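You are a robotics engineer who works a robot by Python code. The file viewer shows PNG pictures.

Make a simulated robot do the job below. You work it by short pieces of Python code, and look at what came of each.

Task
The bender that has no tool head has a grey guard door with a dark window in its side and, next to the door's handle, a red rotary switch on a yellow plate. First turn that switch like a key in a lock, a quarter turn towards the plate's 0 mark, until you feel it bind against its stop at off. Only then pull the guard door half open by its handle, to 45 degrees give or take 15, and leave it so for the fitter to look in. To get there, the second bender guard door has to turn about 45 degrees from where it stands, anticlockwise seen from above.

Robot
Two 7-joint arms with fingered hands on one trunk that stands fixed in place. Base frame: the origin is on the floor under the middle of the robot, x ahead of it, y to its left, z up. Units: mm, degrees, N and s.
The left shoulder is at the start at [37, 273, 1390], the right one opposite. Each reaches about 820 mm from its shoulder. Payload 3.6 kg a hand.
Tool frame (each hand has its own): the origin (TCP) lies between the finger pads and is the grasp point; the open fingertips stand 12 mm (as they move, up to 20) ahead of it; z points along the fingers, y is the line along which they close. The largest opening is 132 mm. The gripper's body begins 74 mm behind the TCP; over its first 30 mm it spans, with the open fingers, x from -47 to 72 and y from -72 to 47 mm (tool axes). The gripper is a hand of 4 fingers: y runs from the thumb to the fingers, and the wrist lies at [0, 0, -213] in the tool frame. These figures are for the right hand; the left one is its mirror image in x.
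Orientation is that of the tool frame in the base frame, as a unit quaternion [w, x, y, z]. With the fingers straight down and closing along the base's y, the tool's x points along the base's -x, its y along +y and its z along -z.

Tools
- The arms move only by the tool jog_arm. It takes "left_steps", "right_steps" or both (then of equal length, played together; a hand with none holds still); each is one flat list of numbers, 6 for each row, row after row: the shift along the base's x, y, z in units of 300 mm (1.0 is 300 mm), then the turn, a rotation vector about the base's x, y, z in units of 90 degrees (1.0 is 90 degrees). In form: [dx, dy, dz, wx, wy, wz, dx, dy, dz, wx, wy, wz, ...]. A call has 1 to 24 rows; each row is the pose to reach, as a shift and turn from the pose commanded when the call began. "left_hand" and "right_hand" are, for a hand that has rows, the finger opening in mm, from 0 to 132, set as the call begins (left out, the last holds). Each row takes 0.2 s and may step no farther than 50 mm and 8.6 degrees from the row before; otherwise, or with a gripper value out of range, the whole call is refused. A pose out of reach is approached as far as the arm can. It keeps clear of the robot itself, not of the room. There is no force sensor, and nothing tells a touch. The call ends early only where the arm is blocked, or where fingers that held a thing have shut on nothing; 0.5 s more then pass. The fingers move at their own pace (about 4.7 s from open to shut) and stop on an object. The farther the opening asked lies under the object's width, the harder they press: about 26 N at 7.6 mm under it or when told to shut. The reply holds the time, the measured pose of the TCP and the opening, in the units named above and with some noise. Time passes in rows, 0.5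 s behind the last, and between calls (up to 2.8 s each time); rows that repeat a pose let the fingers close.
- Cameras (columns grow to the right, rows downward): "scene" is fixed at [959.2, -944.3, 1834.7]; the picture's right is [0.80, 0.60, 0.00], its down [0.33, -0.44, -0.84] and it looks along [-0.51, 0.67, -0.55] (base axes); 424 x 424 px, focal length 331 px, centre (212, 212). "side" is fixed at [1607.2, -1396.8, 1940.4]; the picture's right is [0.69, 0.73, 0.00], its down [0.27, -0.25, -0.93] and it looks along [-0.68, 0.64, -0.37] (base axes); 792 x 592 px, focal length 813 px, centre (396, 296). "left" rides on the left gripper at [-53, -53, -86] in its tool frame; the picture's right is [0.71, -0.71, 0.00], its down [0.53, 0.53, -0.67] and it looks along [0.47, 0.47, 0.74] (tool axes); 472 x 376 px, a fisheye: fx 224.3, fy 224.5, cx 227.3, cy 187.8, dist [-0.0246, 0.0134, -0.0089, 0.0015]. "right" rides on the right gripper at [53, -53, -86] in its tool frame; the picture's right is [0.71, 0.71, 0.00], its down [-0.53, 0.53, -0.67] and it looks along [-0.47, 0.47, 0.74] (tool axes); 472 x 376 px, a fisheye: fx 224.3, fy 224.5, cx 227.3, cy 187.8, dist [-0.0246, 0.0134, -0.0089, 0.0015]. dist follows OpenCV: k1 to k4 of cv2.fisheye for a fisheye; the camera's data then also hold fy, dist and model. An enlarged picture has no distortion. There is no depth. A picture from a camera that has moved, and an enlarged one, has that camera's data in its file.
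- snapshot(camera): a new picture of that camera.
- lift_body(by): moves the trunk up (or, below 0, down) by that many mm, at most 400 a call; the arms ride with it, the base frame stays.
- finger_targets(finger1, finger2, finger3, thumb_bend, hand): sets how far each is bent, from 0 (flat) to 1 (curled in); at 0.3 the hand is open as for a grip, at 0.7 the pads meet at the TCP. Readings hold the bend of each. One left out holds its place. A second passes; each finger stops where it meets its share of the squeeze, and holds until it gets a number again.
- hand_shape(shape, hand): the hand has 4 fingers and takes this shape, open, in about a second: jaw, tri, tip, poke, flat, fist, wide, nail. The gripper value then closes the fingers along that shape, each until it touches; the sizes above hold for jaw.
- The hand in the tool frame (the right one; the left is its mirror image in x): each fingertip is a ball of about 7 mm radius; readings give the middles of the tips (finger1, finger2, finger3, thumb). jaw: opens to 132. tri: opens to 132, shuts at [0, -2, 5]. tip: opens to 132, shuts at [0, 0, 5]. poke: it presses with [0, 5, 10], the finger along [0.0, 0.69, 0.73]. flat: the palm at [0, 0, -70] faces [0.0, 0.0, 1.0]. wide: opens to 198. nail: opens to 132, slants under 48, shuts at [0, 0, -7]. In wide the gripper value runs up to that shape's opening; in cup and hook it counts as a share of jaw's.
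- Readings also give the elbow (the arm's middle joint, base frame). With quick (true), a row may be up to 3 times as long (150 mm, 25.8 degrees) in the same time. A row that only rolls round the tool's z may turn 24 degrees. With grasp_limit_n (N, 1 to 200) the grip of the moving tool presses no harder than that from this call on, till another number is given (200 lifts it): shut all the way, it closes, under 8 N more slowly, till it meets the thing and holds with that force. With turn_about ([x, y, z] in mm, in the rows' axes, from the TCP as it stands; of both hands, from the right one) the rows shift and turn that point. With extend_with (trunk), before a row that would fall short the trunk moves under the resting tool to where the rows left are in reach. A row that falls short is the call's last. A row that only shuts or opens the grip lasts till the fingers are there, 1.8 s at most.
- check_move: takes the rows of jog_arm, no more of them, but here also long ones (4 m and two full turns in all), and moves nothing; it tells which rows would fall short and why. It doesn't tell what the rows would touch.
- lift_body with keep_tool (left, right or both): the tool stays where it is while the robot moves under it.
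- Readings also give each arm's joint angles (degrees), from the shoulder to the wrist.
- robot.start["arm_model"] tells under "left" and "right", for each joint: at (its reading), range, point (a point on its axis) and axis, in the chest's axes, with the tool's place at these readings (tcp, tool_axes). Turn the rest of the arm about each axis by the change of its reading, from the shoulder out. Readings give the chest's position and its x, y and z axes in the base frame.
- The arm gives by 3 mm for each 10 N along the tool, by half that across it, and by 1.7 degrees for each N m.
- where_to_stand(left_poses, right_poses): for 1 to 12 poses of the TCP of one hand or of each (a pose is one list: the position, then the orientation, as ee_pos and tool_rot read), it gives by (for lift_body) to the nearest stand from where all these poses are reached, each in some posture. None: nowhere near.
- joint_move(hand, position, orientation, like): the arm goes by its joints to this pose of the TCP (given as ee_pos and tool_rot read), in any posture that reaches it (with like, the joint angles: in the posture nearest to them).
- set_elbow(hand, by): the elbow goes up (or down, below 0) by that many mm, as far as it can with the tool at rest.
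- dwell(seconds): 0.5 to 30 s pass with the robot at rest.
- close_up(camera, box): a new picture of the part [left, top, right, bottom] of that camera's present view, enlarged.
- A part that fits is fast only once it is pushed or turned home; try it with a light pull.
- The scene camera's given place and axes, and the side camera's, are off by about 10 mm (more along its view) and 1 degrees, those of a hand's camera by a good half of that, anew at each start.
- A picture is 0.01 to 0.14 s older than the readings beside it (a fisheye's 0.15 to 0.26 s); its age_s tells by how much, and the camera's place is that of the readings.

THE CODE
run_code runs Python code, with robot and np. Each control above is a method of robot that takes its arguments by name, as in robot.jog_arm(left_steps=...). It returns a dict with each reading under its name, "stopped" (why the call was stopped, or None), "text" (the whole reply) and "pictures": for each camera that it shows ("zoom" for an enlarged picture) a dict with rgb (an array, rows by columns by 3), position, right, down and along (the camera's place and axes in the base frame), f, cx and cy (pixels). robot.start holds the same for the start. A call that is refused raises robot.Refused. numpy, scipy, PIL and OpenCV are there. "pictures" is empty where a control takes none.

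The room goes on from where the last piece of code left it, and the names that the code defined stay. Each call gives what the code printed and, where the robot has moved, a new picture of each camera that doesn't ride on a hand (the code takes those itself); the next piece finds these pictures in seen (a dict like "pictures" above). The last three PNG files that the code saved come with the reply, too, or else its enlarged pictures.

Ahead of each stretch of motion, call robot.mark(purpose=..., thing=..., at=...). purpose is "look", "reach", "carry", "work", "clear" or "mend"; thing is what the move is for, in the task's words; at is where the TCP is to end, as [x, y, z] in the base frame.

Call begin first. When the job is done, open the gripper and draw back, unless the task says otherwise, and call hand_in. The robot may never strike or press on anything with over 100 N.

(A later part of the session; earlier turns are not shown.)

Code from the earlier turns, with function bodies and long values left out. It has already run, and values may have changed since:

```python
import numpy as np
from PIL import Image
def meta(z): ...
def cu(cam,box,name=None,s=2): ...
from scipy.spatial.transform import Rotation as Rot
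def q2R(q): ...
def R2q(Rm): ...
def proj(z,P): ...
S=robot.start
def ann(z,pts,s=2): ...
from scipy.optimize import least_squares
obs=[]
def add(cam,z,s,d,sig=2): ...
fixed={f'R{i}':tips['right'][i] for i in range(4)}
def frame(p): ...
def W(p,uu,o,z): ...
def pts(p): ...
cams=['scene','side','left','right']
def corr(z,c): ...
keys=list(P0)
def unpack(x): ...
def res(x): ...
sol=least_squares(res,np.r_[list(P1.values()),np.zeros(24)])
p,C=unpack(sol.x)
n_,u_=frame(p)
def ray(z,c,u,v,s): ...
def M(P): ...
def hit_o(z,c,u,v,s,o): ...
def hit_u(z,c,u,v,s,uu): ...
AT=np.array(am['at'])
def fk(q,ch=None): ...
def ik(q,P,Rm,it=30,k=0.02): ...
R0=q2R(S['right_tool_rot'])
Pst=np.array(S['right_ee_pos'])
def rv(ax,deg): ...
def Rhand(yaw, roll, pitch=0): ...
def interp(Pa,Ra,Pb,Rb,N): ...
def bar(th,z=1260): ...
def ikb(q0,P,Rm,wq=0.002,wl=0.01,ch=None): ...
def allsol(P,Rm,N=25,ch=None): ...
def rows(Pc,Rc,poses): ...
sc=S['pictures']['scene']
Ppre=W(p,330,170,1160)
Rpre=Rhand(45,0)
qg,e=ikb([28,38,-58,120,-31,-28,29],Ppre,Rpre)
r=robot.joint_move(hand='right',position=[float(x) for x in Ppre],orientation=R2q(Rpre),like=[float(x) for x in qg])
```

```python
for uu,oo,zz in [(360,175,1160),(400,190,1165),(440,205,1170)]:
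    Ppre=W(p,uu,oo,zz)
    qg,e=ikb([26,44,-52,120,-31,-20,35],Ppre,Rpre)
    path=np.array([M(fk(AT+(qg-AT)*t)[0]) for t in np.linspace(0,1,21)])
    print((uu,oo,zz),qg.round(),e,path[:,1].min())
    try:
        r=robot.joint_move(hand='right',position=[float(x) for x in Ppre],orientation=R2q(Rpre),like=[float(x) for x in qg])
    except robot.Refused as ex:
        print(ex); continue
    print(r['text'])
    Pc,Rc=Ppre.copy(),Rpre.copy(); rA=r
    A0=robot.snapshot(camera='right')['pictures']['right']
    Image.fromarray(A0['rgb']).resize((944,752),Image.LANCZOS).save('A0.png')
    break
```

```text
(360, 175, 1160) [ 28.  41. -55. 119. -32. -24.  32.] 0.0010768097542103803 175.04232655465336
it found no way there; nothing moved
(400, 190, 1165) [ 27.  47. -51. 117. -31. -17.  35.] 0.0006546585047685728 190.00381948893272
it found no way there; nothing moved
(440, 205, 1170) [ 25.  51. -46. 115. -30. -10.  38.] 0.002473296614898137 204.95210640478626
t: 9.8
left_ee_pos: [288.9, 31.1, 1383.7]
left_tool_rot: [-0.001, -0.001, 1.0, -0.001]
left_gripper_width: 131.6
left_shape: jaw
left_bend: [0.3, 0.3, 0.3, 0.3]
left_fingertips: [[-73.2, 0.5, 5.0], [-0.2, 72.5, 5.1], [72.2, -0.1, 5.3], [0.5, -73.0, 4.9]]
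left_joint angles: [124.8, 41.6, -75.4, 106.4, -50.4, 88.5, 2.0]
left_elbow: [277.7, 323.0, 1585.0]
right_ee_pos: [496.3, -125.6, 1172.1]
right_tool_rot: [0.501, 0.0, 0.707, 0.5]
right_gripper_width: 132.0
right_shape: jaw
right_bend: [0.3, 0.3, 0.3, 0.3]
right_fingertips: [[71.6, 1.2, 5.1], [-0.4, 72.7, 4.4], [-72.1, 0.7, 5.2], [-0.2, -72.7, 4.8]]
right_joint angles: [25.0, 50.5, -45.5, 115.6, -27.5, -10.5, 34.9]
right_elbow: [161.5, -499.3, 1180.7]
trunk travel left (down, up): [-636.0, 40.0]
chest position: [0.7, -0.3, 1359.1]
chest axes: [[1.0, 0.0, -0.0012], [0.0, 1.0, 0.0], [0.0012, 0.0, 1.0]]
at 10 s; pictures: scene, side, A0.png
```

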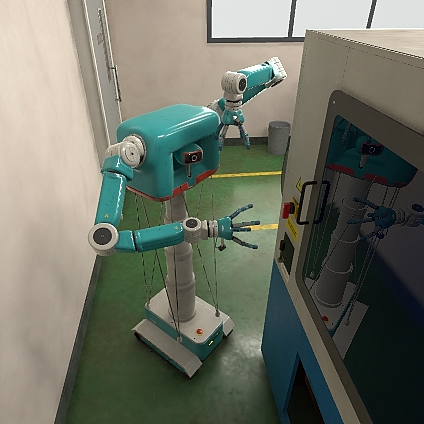

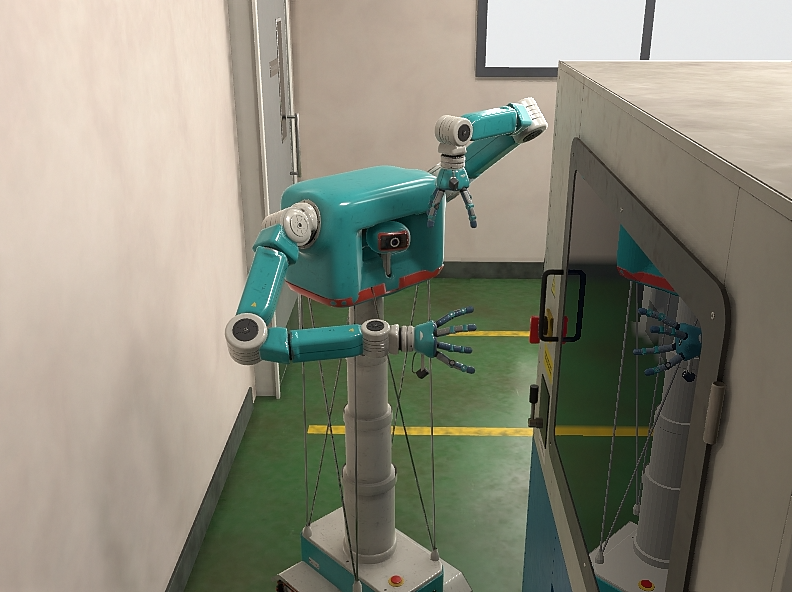

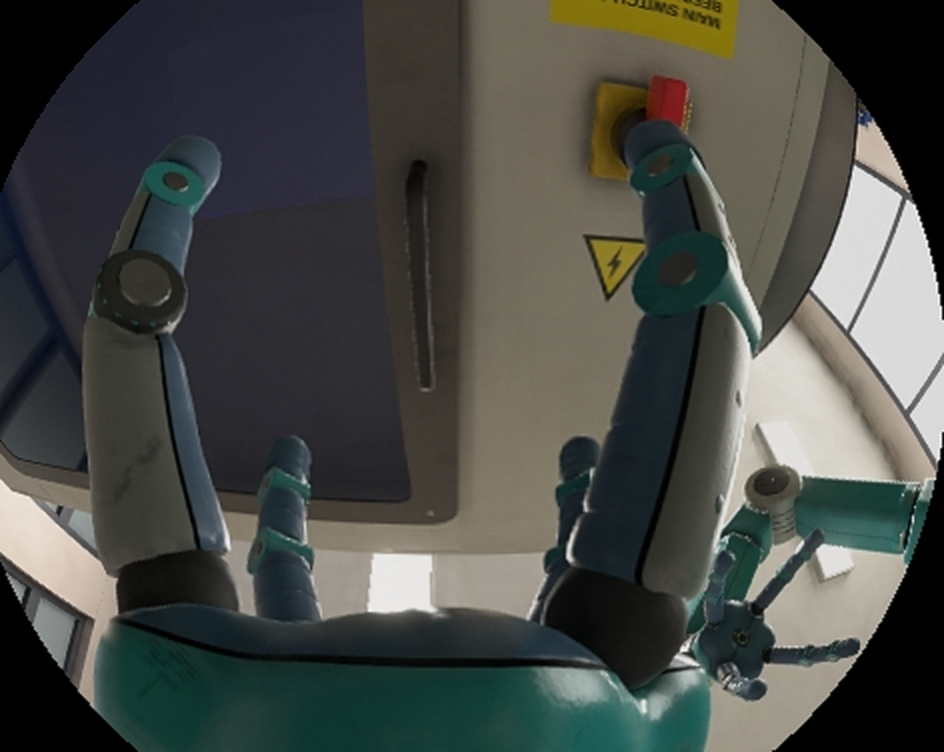

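```python
A1=cu('right',[265,0,375,155],'A1')
A2=cu('right',[170,65,270,270],'A2')
Q=pts(p)
for k in ('lTR','lTL','tA','tR'): print(k,(proj(corr(A1,C['right']),Q[k])*2).round())
for k in ('hT','hB','scTL'): print(k,(proj(corr(A2,C['right']),Q[k])*2).round())
A3=cu('side',[410,290,545,390])
tipsA=[np.array(rA['right_ee_pos'])+q2R(rA['right_tool_rot'])@np.array(t) for t in rA['right_fingertips']]
ann(corr(A3,C['side']),tipsA,1.5).save('A3.png')
way=[(W(p,310,110,1149.5),Rhand(45,0)),(W(p,310,46,1149.5),Rhand(45,0)),(W(p,310,46,1149.5),Rhand(45,-93)),(W(p,310,110,1149.5),Rhand(45,-90)),(W(p,440,110,1260),Rhand(30,-90))]
for th in range(0,50,5):
    Rm=Rhand(30+th/9,-90); way.append((bar(th)+Rm[:,2]*10,Rm))
print(robot.check_move(right_steps=rows(Pc,Rc,way))['text'])
```

```text
A1 (472, 472, 3) 348.8 -0.0 523.6
A2 (472, 472, 3) 460.2 253.7 290.2
lTR [209. 301.]
lTL [663. 300.]
tA [254. 927.]
tR [219. 810.]
hT [453. 541.]
hB [429. 114.]
scTL [457. 875.]
None (592, 792, 3) 4771.1 -82.1 37.9
0 [523.3 523. ]
1 [532.8 171.8]
2 [559.4 327.7]
3 [544.7 701. ]
every row is in reach
right fingertips at the last pose, as now bent (base frame): [[427.0, -703.0, 1209.0], [368.0, -620.0, 1209.0], [368.0, -620.0, 1311.0], [427.0, -704.0, 1312.0]]
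at 10 s; pictures: scene, side, A1.png, A2.png, A3.png
```

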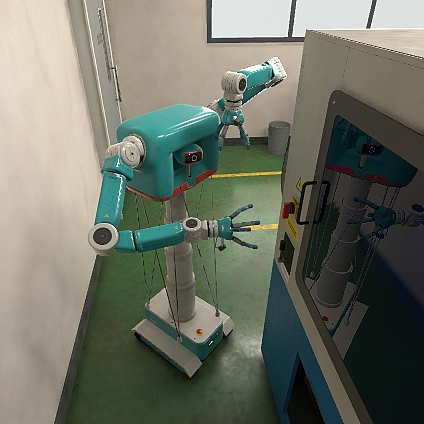

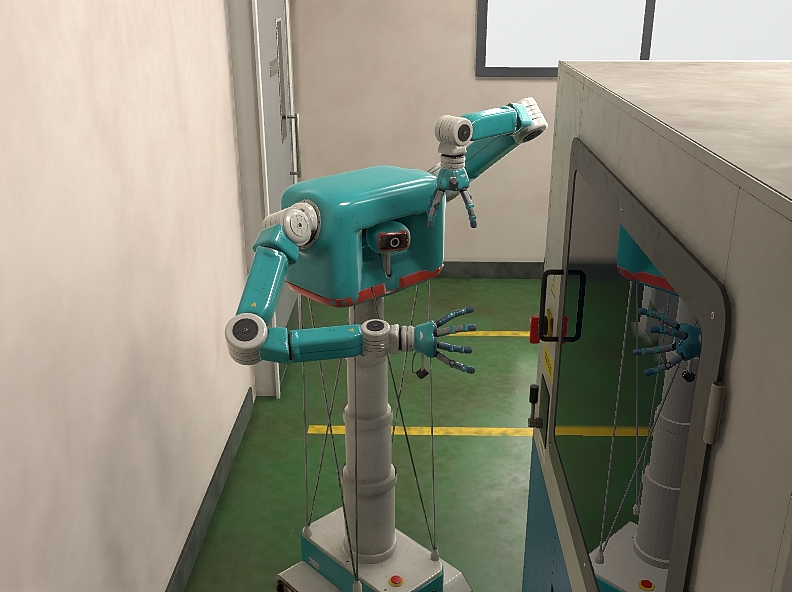

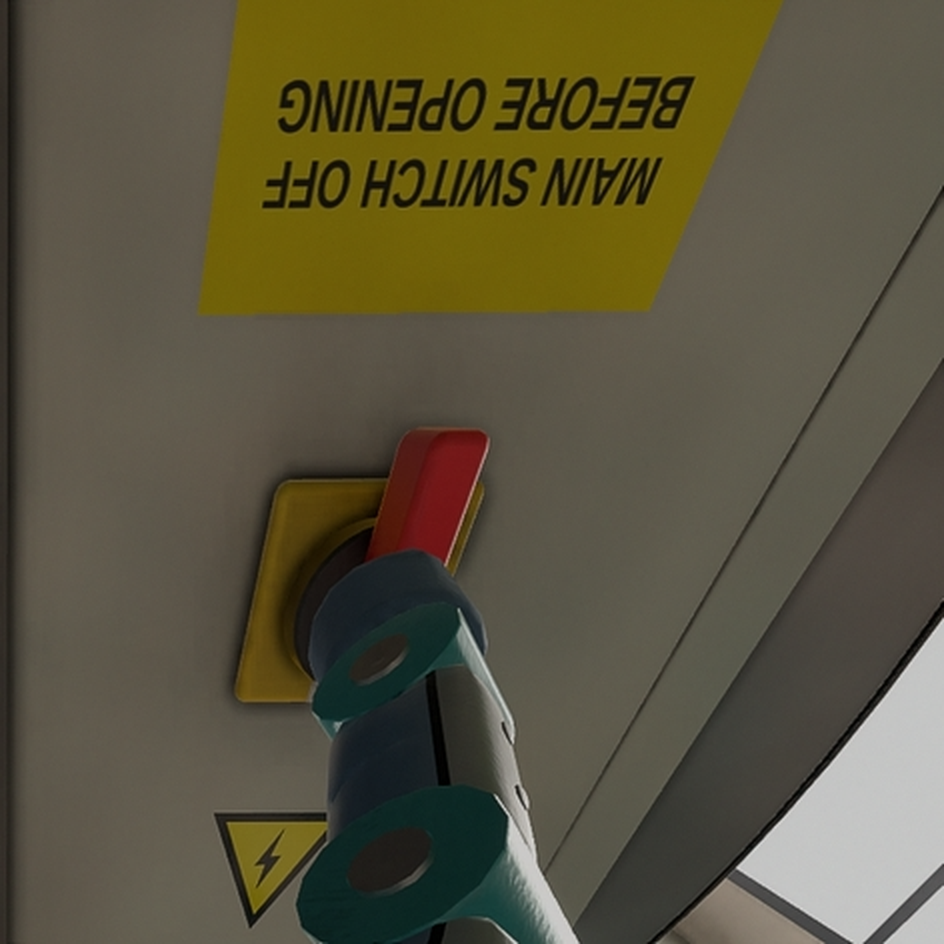

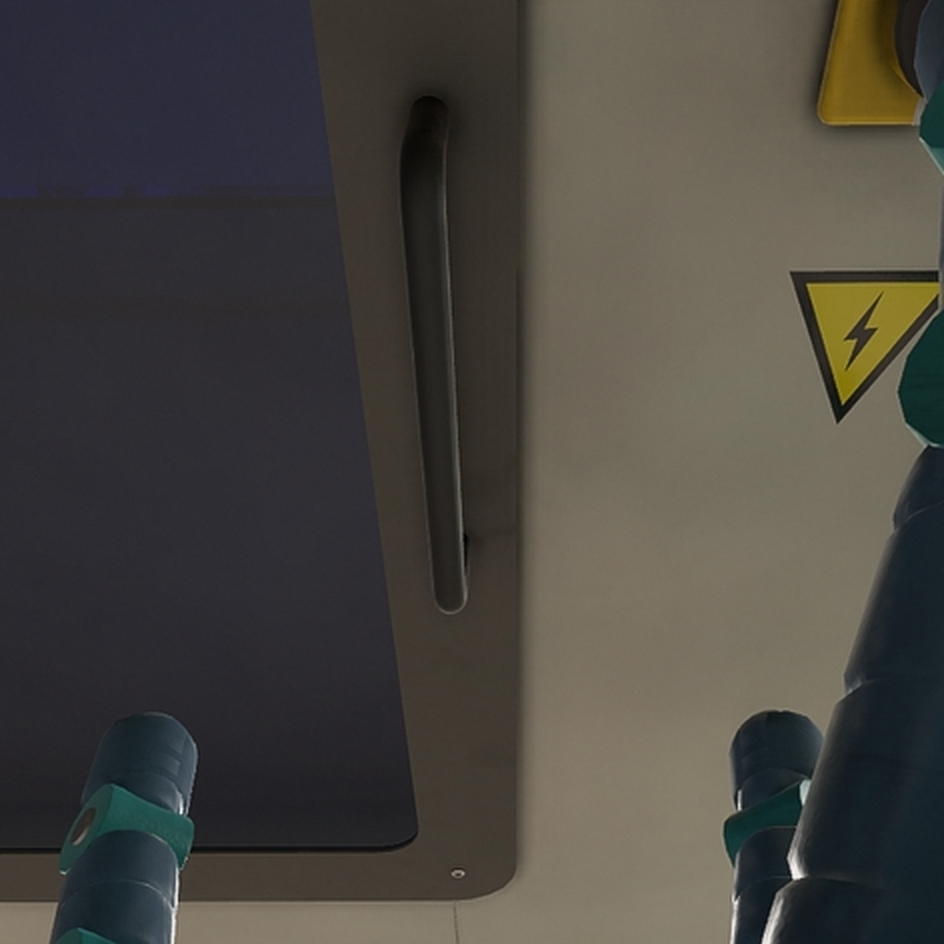

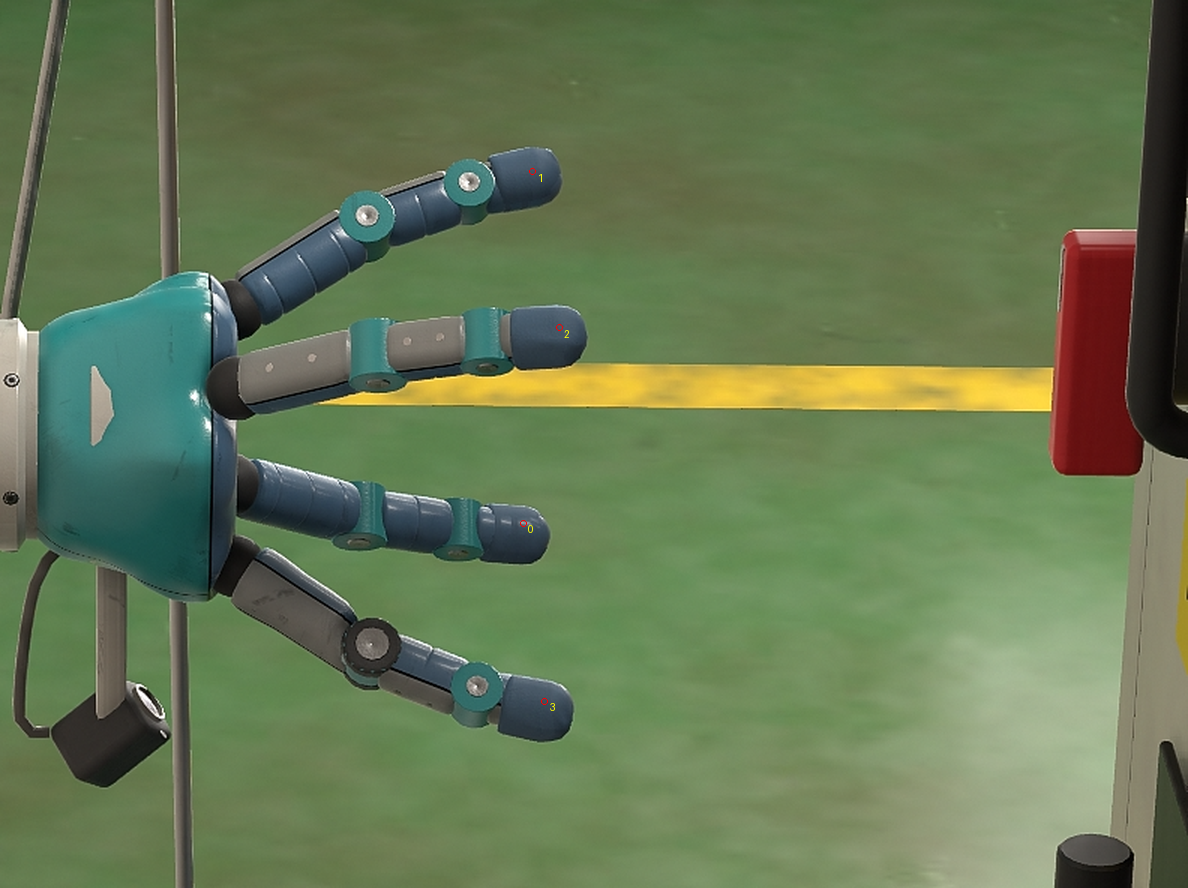

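```python
fixed.update({f'A{i}':tipsA[i] for i in range(4)})
add('right',A1,2,dict(lTR=(199,315),lTL=(651,311),tA=(250,928),tR=(214,813)),2)
add('right',A2,2,dict(hB=(429,113),scTL=(458,874),tR=(790,271),tA=(837,424)),2)
add('right',A2,2,dict(A2=(152,757),A1=(777,756)),7)
add('side',A3,1.5,dict(A0=(523,535),A1=(534,177),A2=(559,336),A3=(545,711)),4)
def refit():
    global sol,p,C,n_,u_
    sol=least_squares(res,sol.x); p,C=unpack(sol.x); n_,u_=frame(p)
    sd=np.sqrt(np.diag(np.linalg.inv(sol.jac.T@sol.jac)))
    print({k:(round(float(p[k]),1),round(float(sd[i]),1)) for i,k in enumerate(keys) if k in('yaw','d','su','tu','wo','wz0','wz1','hu','hz0','hz1','ho','scu2','scu')})
    for c in cams: print(c,C[c].round(2))
    r=res(sol.x)
    for i,o in enumerate(obs):
        if np.abs(r[2*i:2*i+2]).max()>1.5: print(o[0],o[3],r[2*i:2*i+2].round(1))
    print(np.sqrt((r**2).mean()),W(p,p['su'],p['wo'],p['wz0']))
refit()
def smooth(N):
    t=np.arange(1,N+1)/N; return 0.5*(1-np.cos(np.pi*t))
def jog(poses,**kw):
    global Pc,Rc
    r=robot.jog_arm(right_steps=rows(Pc,Rc,poses),**kw)
    Pc,Rc=np.array(poses[-1][0]),poses[-1][1]
    print('stopped',r['stopped'],'t',r['t'],'M',M(np.array(r['right_ee_pos'])).round(1),'cmd',M(Pc).round(1),'rot err(tool)',np.degrees(Rot.from_matrix(Rc.T@q2R(r['right_tool_rot'])).as_rotvec()).round(2))
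    print('w',r['right_gripper_width'],r['right_bend'],r['right_fingertips'],'q',r['right_joint angles'],'elbow',r['right_elbow'])
    return r
```

```text
{'yaw': (44.9, 0.2), 'd': (467.0, 1.2), 'tu': (309.8, 1.8), 'su': (310.0, 1.7), 'wo': (49.7, 0.6), 'wz0': (1154.6, 1.0), 'wz1': (1173.5, 1.0), 'scu': (463.5, 1.9), 'scu2': (1311.7, 3.8), 'hu': (454.0, 1.7), 'hz0': (1181.4, 0.8), 'hz1': (1340.7, 1.0), 'ho': (6.9, 0.7)}
scene [ -7.86  -5.97 -16.5   -0.05  -0.4   -0.67]
side [-6.4   4.26  8.57  0.3   0.14  0.06]
left [ -1.69   0.04 -12.47  -0.11  -0.34  -0.16]
right [ 6.86  5.08  2.7  -0.85 -0.21  0.22]
0.49546474213194913 [ 514.44413741   75.02794055 1154.56345468]
at 10 s; pictures: none, as the robot has not moved
```

```python
robot.mark(purpose='reach',thing='red rotary switch',at=[float(x) for x in W(p,310,46,1151)])
Pa=Pc.copy();Pb=W(p,310,105,1151);Pm=W(p,325,150,1153)
poses=[((1-t)**2*Pa+2*t*(1-t)*Pm+t*t*Pb,Rhand(45,0)) for t in smooth(10)]
rB=jog(poses,right_hand=72)
B0=robot.snapshot(camera='right')['pictures']['right']
Image.fromarray(B0['rgb']).resize((944,752),Image.LANCZOS).save('B0.png')
B1=cu('right',[130,40,330,260],'B1')
B3=cu('side',[440,280,575,380])
tipsB=[np.array(rB['right_ee_pos'])+q2R(rB['right_tool_rot'])@np.array(t) for t in rB['right_fingertips']]
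ann(corr(B3,C['side']),tipsB,1.5).save('B3.png')
Q=pts(p)
ann(corr(B1,C['right']),tipsB+[Q[k] for k in('wT','wB','tA','tL','tR','lTL','lTR')],2).save('B1.png')
```

```text
stopped None t 12.2 M [ 310.2  106.5 1150.4] cmd [ 310.  105. 1151.] rot err(tool) [-0.01 -0.09 -0.06]
w 71.9 [0.48, 0.48, 0.48, 0.48] [[41.4, -0.1, 5.4], [-0.8, 42.8, 4.8], [-42.4, 0.0, 4.9], [-0.2, -43.2, 4.5]] q [33.4, 26.7, -58.9, 108.6, -31.2, -27.9, 26.7] elbow [213.4, -380.7, 1131.1]
B1 (472, 472, 3) 384.1 228.6 332.4
None (592, 792, 3) 4771.1 -258.1 96.5
0 [589.9 463.8]
1 [598.1 263.8]
2 [620.5 350.9]
3 [608.2 556.6]
0 [640.5 411.9]
1 [589.8 743.6]
2 [247.2 741.4]
3 [144.9 409.4]
4 [427.  539.9]
5 [424.1 460.1]
6 [441.1 733. ]
7 [531. 607.]
8 [344.3 607.8]
9 [770.5 -28.5]
10 [ 72.4 -24.6]
at 12 s; pictures: scene, side, B0.png, B3.png, B1.png
```

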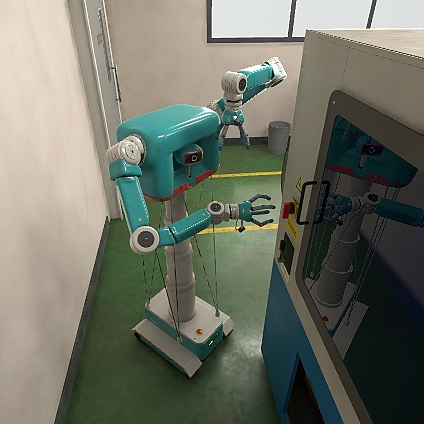

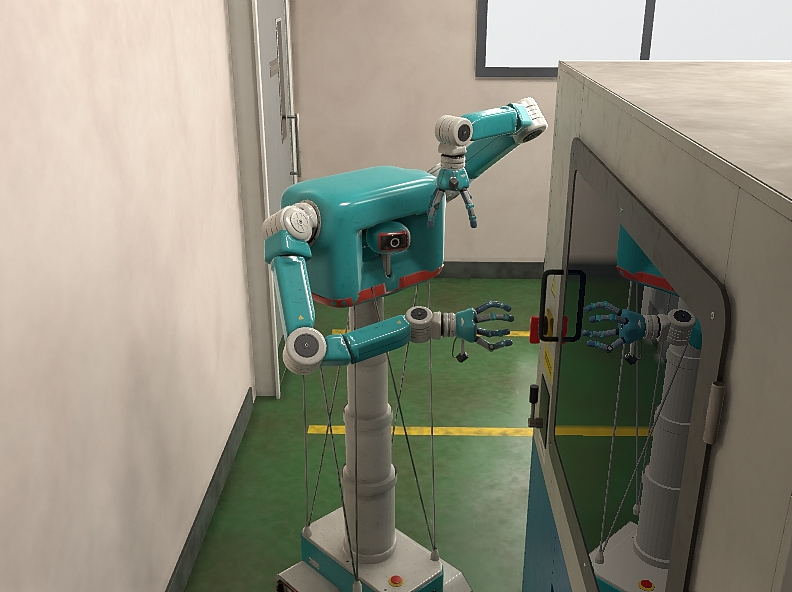

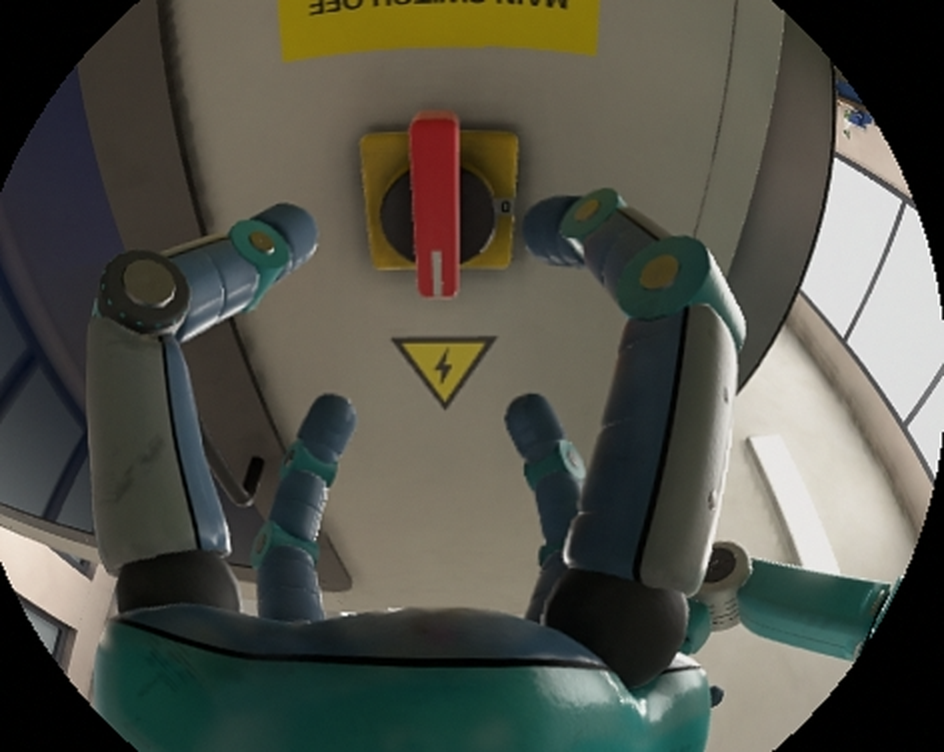

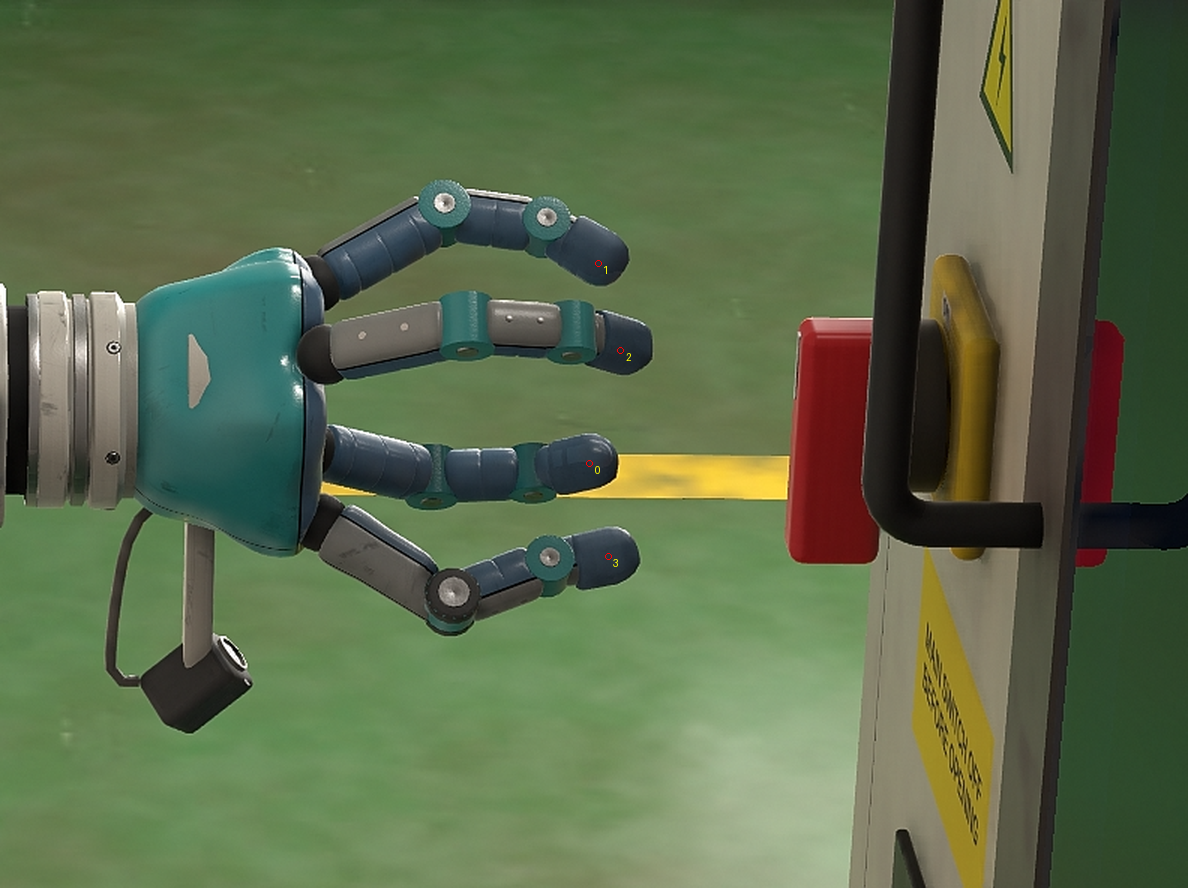

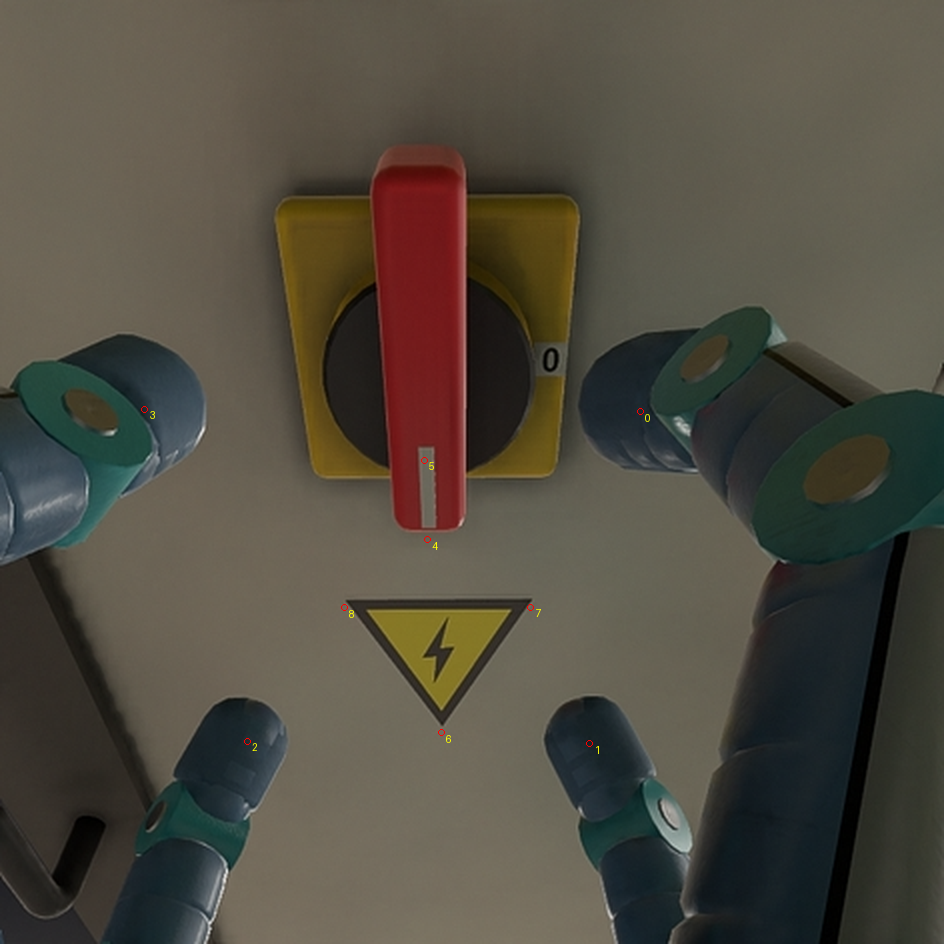

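```python
fixed.update({f'B{i}':tipsB[i] for i in range(4)})
add('right',B1,2,dict(wT=(428.5,527),wB=(426,447),tA=(442,726),tL=(533,599),tR=(346,600)),2)
add('right',B1,2,dict(B0=(647,402),B1=(590,741),B2=(243,741),B3=(139,405)),5)
add('side',B3,1.5,dict(B0=(591,463),B1=(601,257),B2=(624,347),B3=(611,555)),4)
refit()
print('plate',[hit_o(B1,C['right'],*q,2,o) for q,o in [((275,196),3),((580,194),3),((314,478),6),((556,477),6),((551,359),8)]])
print('disc',[hit_o(B1,C['right'],*q,2,22) for q in [(324,375),(535,375),(380,282),(386,468),(466,473),(467,277)]])
print('knob',[hit_o(B1,C['right'],*q,2,48) for q in [(372,200),(466,200),(392,510),(465,510),(420,167),(430,531)]])
print('knob side',[hit_u(B3,C['side'],*q,1.5,316) for q in [(800,333),(785,555),(878,558),(948,400)]])
print('handle',[hit_u(B3,C['side'],*q,1.5,p['hu']) for q in [(887,100),(936,100),(866,450),(912,450)]])
print('handle R',[hit_o(A2,C['right'],*q,2,48) for q in [(401,200),(449,200),(433,580),(466,580)]])
```

```text
{'yaw': (44.9, 0.2), 'd': (467.4, 0.9), 'tu': (309.7, 1.3), 'su': (309.8, 1.2), 'wo': (49.1, 0.4), 'wz0': (1153.2, 0.5), 'wz1': (1172.1, 0.5), 'scu': (463.8, 1.5), 'scu2': (1311.2, 3.7), 'hu': (454.7, 1.5), 'hz0': (1181.6, 0.6), 'hz1': (1340.8, 0.9), 'ho': (7.5, 0.7)}
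scene [ -7.73  -6.78 -17.63  -0.1   -0.4   -0.67]
side [-6.43  2.82  6.63  0.24  0.14  0.09]
left [ -1.78   0.86 -11.99  -0.08  -0.37  -0.12]
right [ 7.06  6.18  2.12 -0.75 -0.23  0.12]
side A0 [ 0.3 -1.5]
right tA [0.  1.7]
right tL [-0.3  1.8]
right tR [-0.2  1.5]
right B0 [-1.7  0.8]
0.6124764067259256 [ 514.9196911    76.22951346 1153.16667434]
plate [array([ 342.6,    3. , 1118.2]), array([ 277.2,    3. , 1118. ]), array([ 342.4,    6. , 1183.9]), array([ 277.1,    6. , 1183.8]), array([ 281.2,    8. , 1151.3])]
disc [array([ 333.4,   22. , 1149.4]), array([ 286.2,   22. , 1149.5]), array([ 319.5,   22. , 1130. ]), array([ 321.1,   22. , 1172.3]), array([ 301.5,   22. , 1173.7]), array([ 301.5,   22. , 1129.1])]
knob [array([ 317.5,   48. , 1109.8]), array([ 302. ,   48. , 1109.9]), array([ 317.7,   48. , 1168.3]), array([ 302. ,   48. , 1168.3]), array([ 309.4,   48. , 1105.2]), array([ 309.7,   48. , 1173.6])]
knob side [array([ 316. ,   50.7, 1175.3]), array([ 316. ,   50.9, 1108.9]), array([ 316. ,   25.3, 1108.3]), array([ 316. ,    9.3, 1156. ])]
handle [array([ 454.7,   54. , 1296.7]), array([ 454.7,   41.9, 1296.8]), array([ 454.7,   53.2, 1201.9]), array([ 454.7,   41.6, 1202. ])]
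handle R [array([ 459.9,   48. , 1191.1]), array([ 447.4,   48. , 1191.1]), array([ 459.4,   48. , 1326. ]), array([ 447.5,   48. , 1326. ])]
at 12 s; pictures: none, as the robot has not moved
```

```python
Psw=W(p,309.8,41,1151.2)
robot.mark(purpose='reach',thing='red rotary switch',at=[float(x) for x in Psw])
Pa=Pc.copy()
r=jog([(Pa+(Psw-Pa)*t,Rhand(45,0)) for t in smooth(6)],right_hand=46)
rC=jog([(Psw,Rhand(45,0))],right_hand=0)
C1=cu('right',[130,40,330,260],'C1')
C3=cu('scene',[250,175,322,247],'C3')
```

```text
stopped None t 13.9 M [ 309.7   38.6 1151.5] cmd [ 309.8   41.  1151.2] rot err(tool) [-0.28 -0.01  0.03]
w 46.2 [0.56, 0.56, 0.57, 0.56] [[28.6, 0.4, 5.0], [0.1, 28.9, 4.1], [-29.0, -0.2, 4.7], [0.3, -30.0, 5.1]] q [39.9, 17.7, -57.6, 94.4, -30.6, -24.4, 27.2] elbow [245.2, -328.0, 1137.8]
stopped None t 15.3 M [ 310.5   38.8 1153.5] cmd [ 309.8   41.  1151.2] rot err(tool) [-0.01 -0.09 -0.06]
w 23.8 [0.64, 0.64, 0.65, 0.63] [[16.5, -1.0, 4.7], [0.1, 17.5, 5.1], [-16.0, 0.4, 3.5], [-0.5, -15.6, 3.9]] q [39.9, 17.6, -57.6, 94.3, -30.6, -24.3, 27.2] elbow [245.2, -328.0, 1137.8]
C1 (472, 472, 3) 384.1 228.6 332.4
C3 (424, 424, 3) 1950.6 -223.8 217.9
at 15 s; pictures: scene, side, C1.png, C3.png
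```

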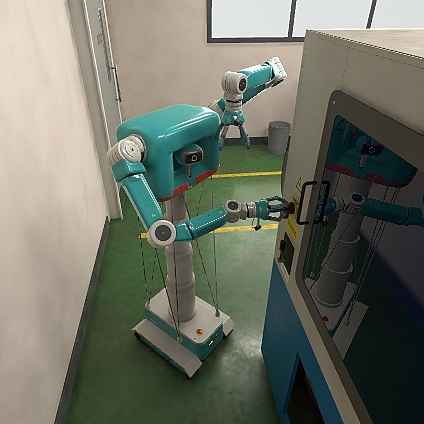

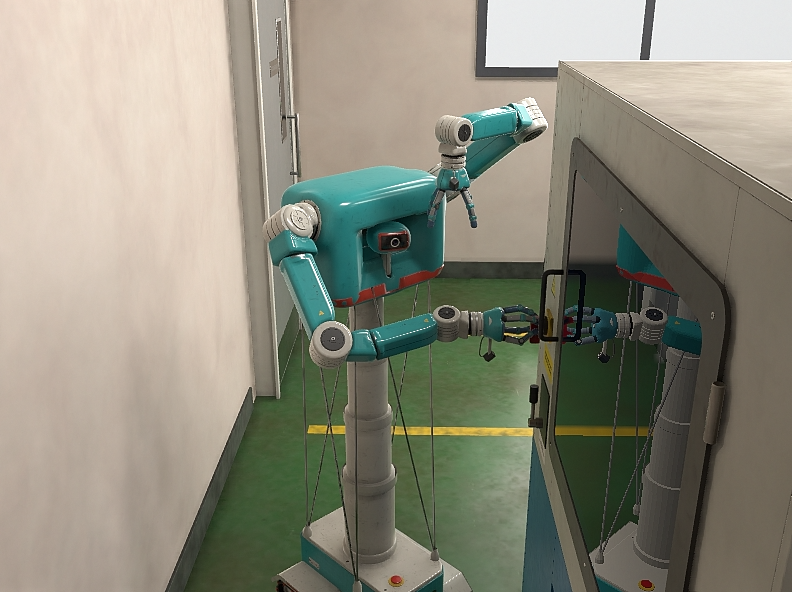

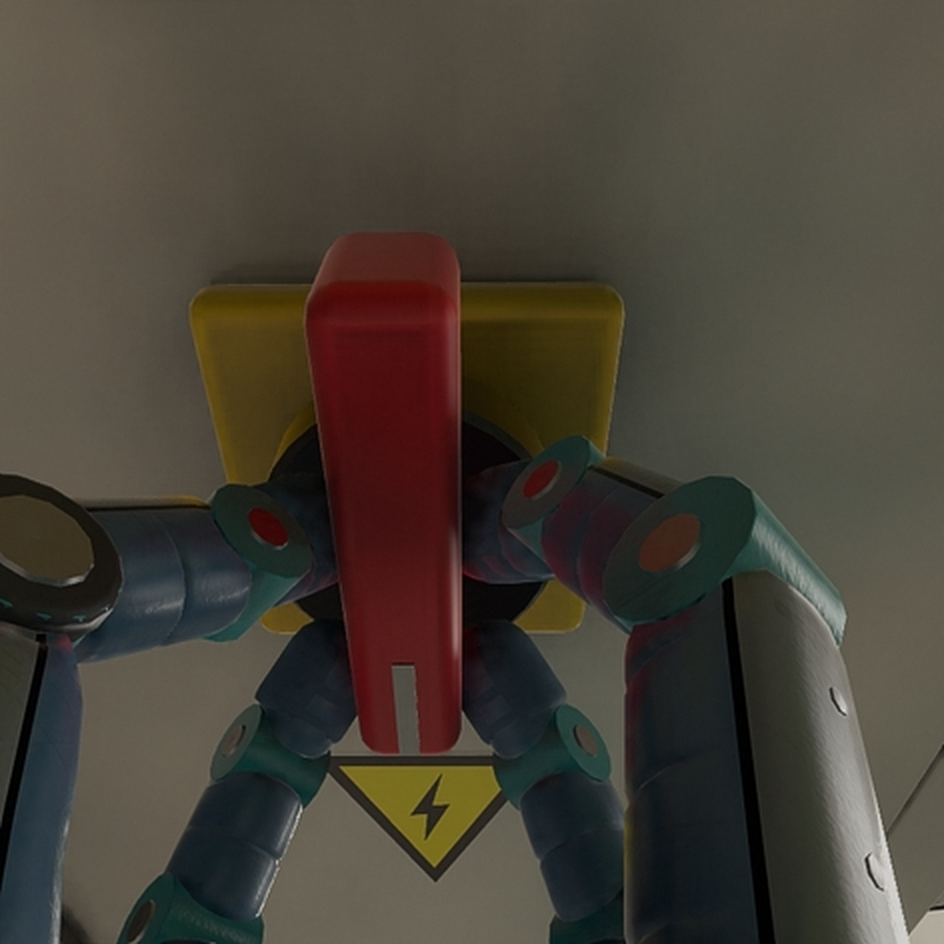

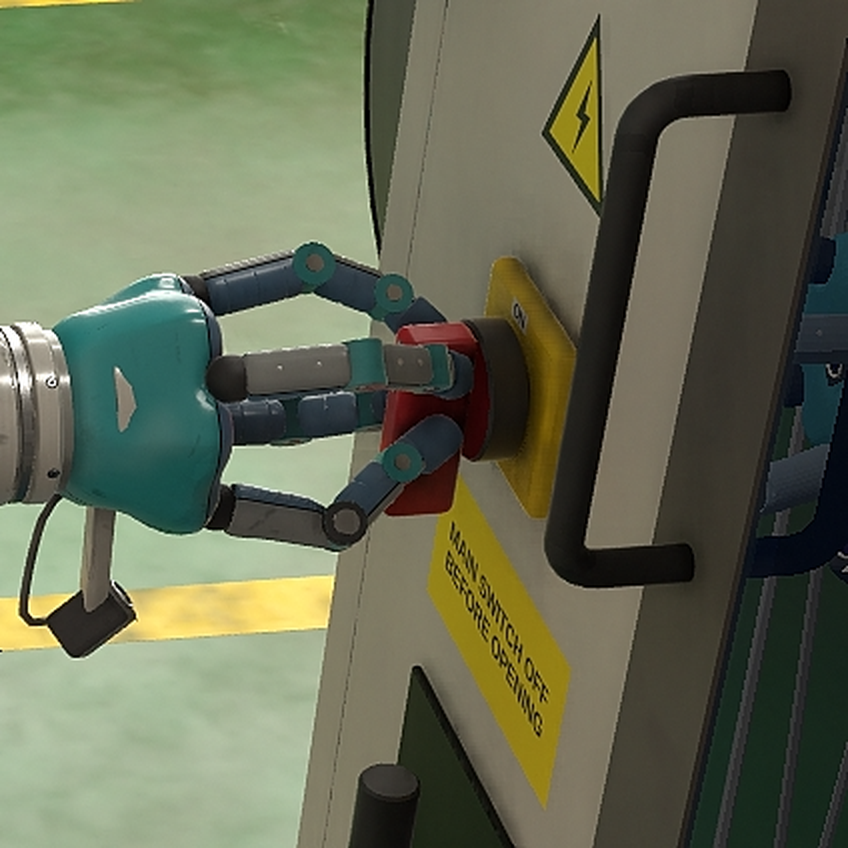

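```python
robot.mark(purpose='work',thing='red rotary switch',at=[float(x) for x in Psw])
rD=jog([(Psw,Rhand(45,-91*t)) for t in smooth(17)])
D1=cu('right',[130,40,330,260],'D1')
D3=cu('scene',[250,175,322,247],'D3')
D2=cu('left',[60,0,140,60],'D2')
```

```text
stopped None t 18.9 M [ 308.6   39.2 1151. ] cmd [ 309.8   41.  1151.2] rot err(tool) [-0.39  0.09  0.63]
w 23.8 [0.64, 0.64, 0.65, 0.63] [[16.5, -1.0, 4.7], [0.4, 17.7, 4.2], [-16.0, 0.4, 3.5], [-0.5, -15.6, 3.9]] q [63.4, 25.7, -86.6, 94.6, -42.8, -42.1, -21.5] elbow [316.4, -338.4, 1243.4]
D1 (472, 472, 3) 384.1 228.6 332.4
D3 (424, 424, 3) 1950.6 -223.8 217.9
D2 (472, 472, 3) 282.2 605.0 605.0
at 19 s; pictures: scene, side, D1.png, D3.png, D2.png
```

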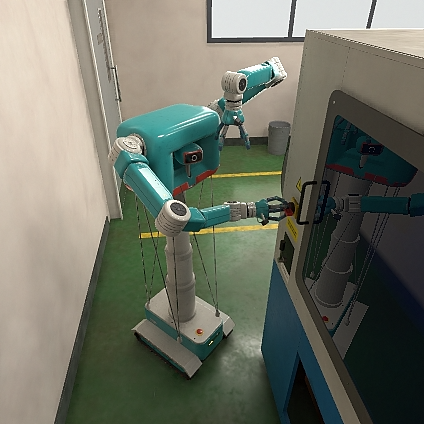

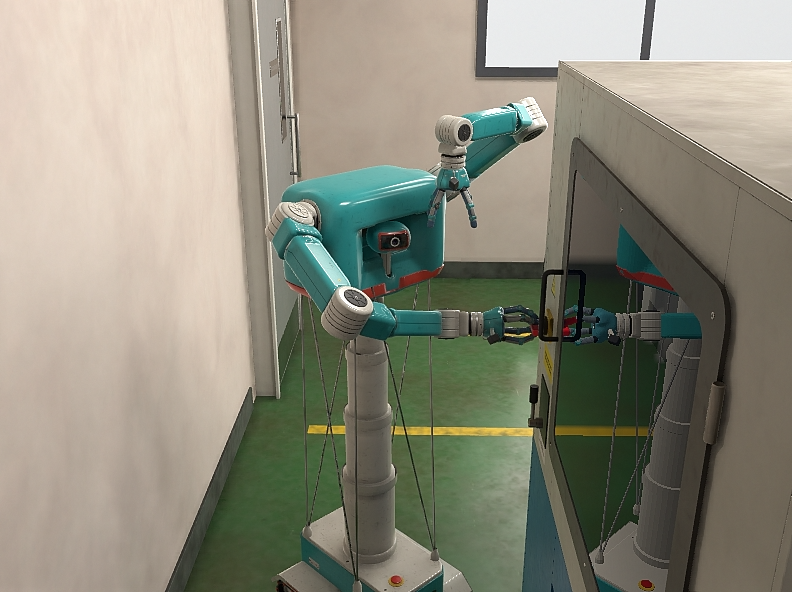

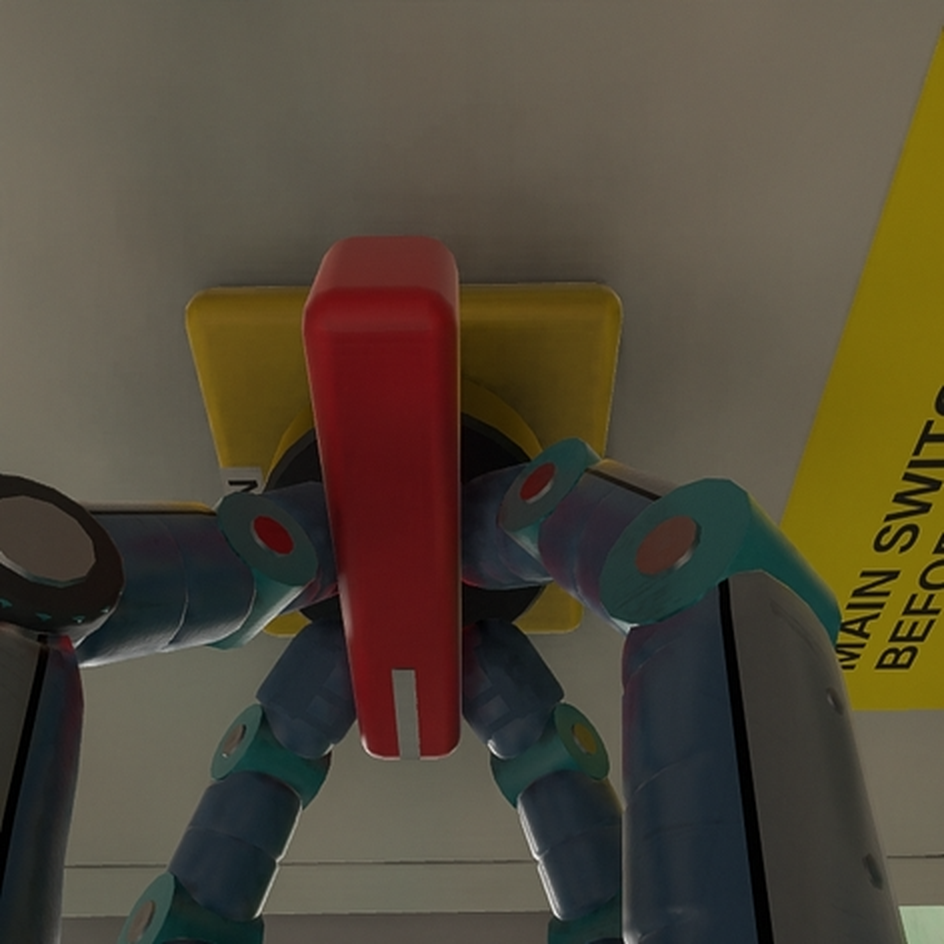

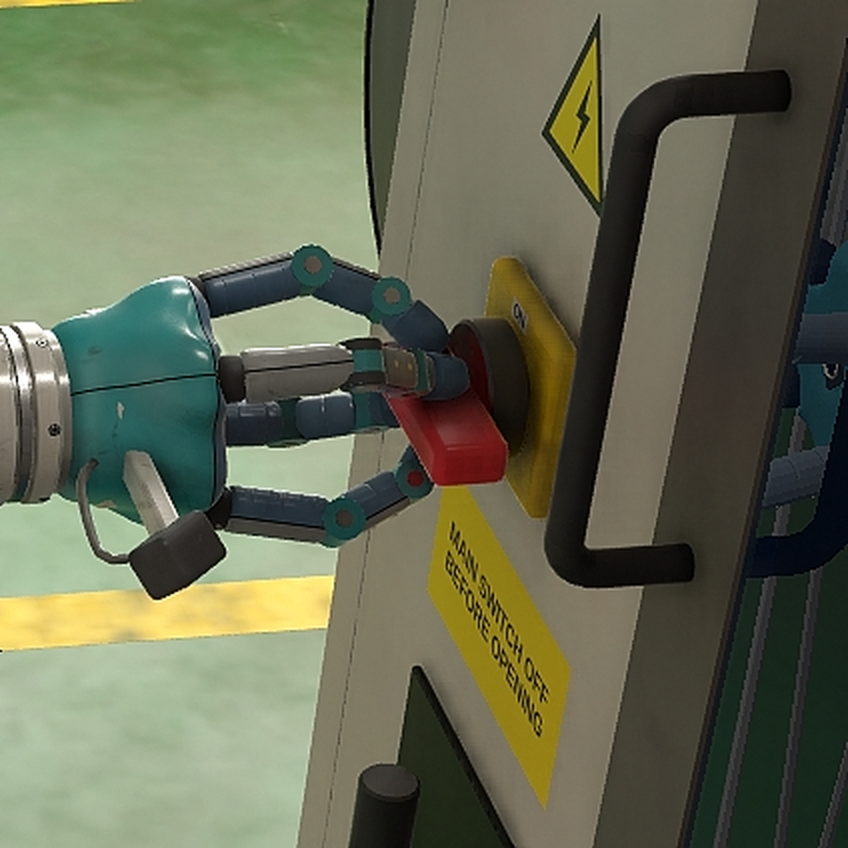

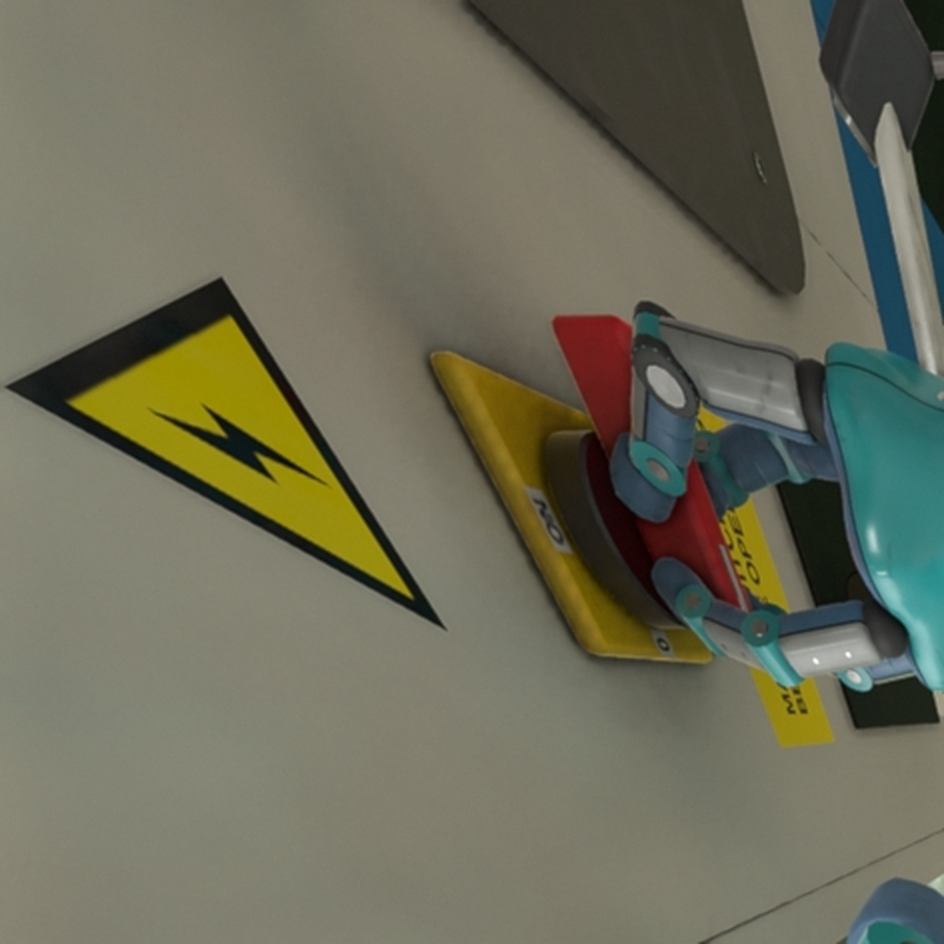

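```python
rE=jog([(Psw,Rhand(45,-92)),(Psw,Rhand(45,-93))])
E3=cu('scene',[250,175,322,247],'E3')
E1=cu('right',[130,40,330,260],'E1')
def redmask(z):
    a=z['rgb'].astype(int); return (a[...,0]>70)&(a[...,0]>2.2*a[...,1])&(a[...,0]>2.2*a[...,2])
for z in (D3,E3):
    m=redmask(z); m[:212]=0; m[:,:216]=0; ys,xs=np.nonzero(m); print(len(xs),xs.mean(),ys.mean(),np.mean([ys[xs==x].max() for x in range(225,245)]))
```

```text
stopped None t 19.5 M [ 308.7   39.2 1151. ] cmd [ 309.8   41.  1151.2] rot err(tool) [-0.64 -0.1   1.68]
w 23.7 [0.64, 0.65, 0.64, 0.63] [[16.5, -1.0, 4.7], [-0.5, 15.6, 4.8], [-16.7, 0.1, 4.9], [-0.5, -15.6, 3.9]] q [63.6, 25.8, -86.9, 94.5, -43.0, -41.9, -22.0] elbow [320.0, -336.0, 1244.7]
E3 (424, 424, 3) 1950.6 -223.8 217.9
E1 (472, 472, 3) 384.1 228.6 332.4
1003 233.6111665004985 227.2073778664008 240.9
999 233.58858858858858 227.2072072072072 240.9
at 20 s; pictures: scene, side, E3.png, E1.png
```

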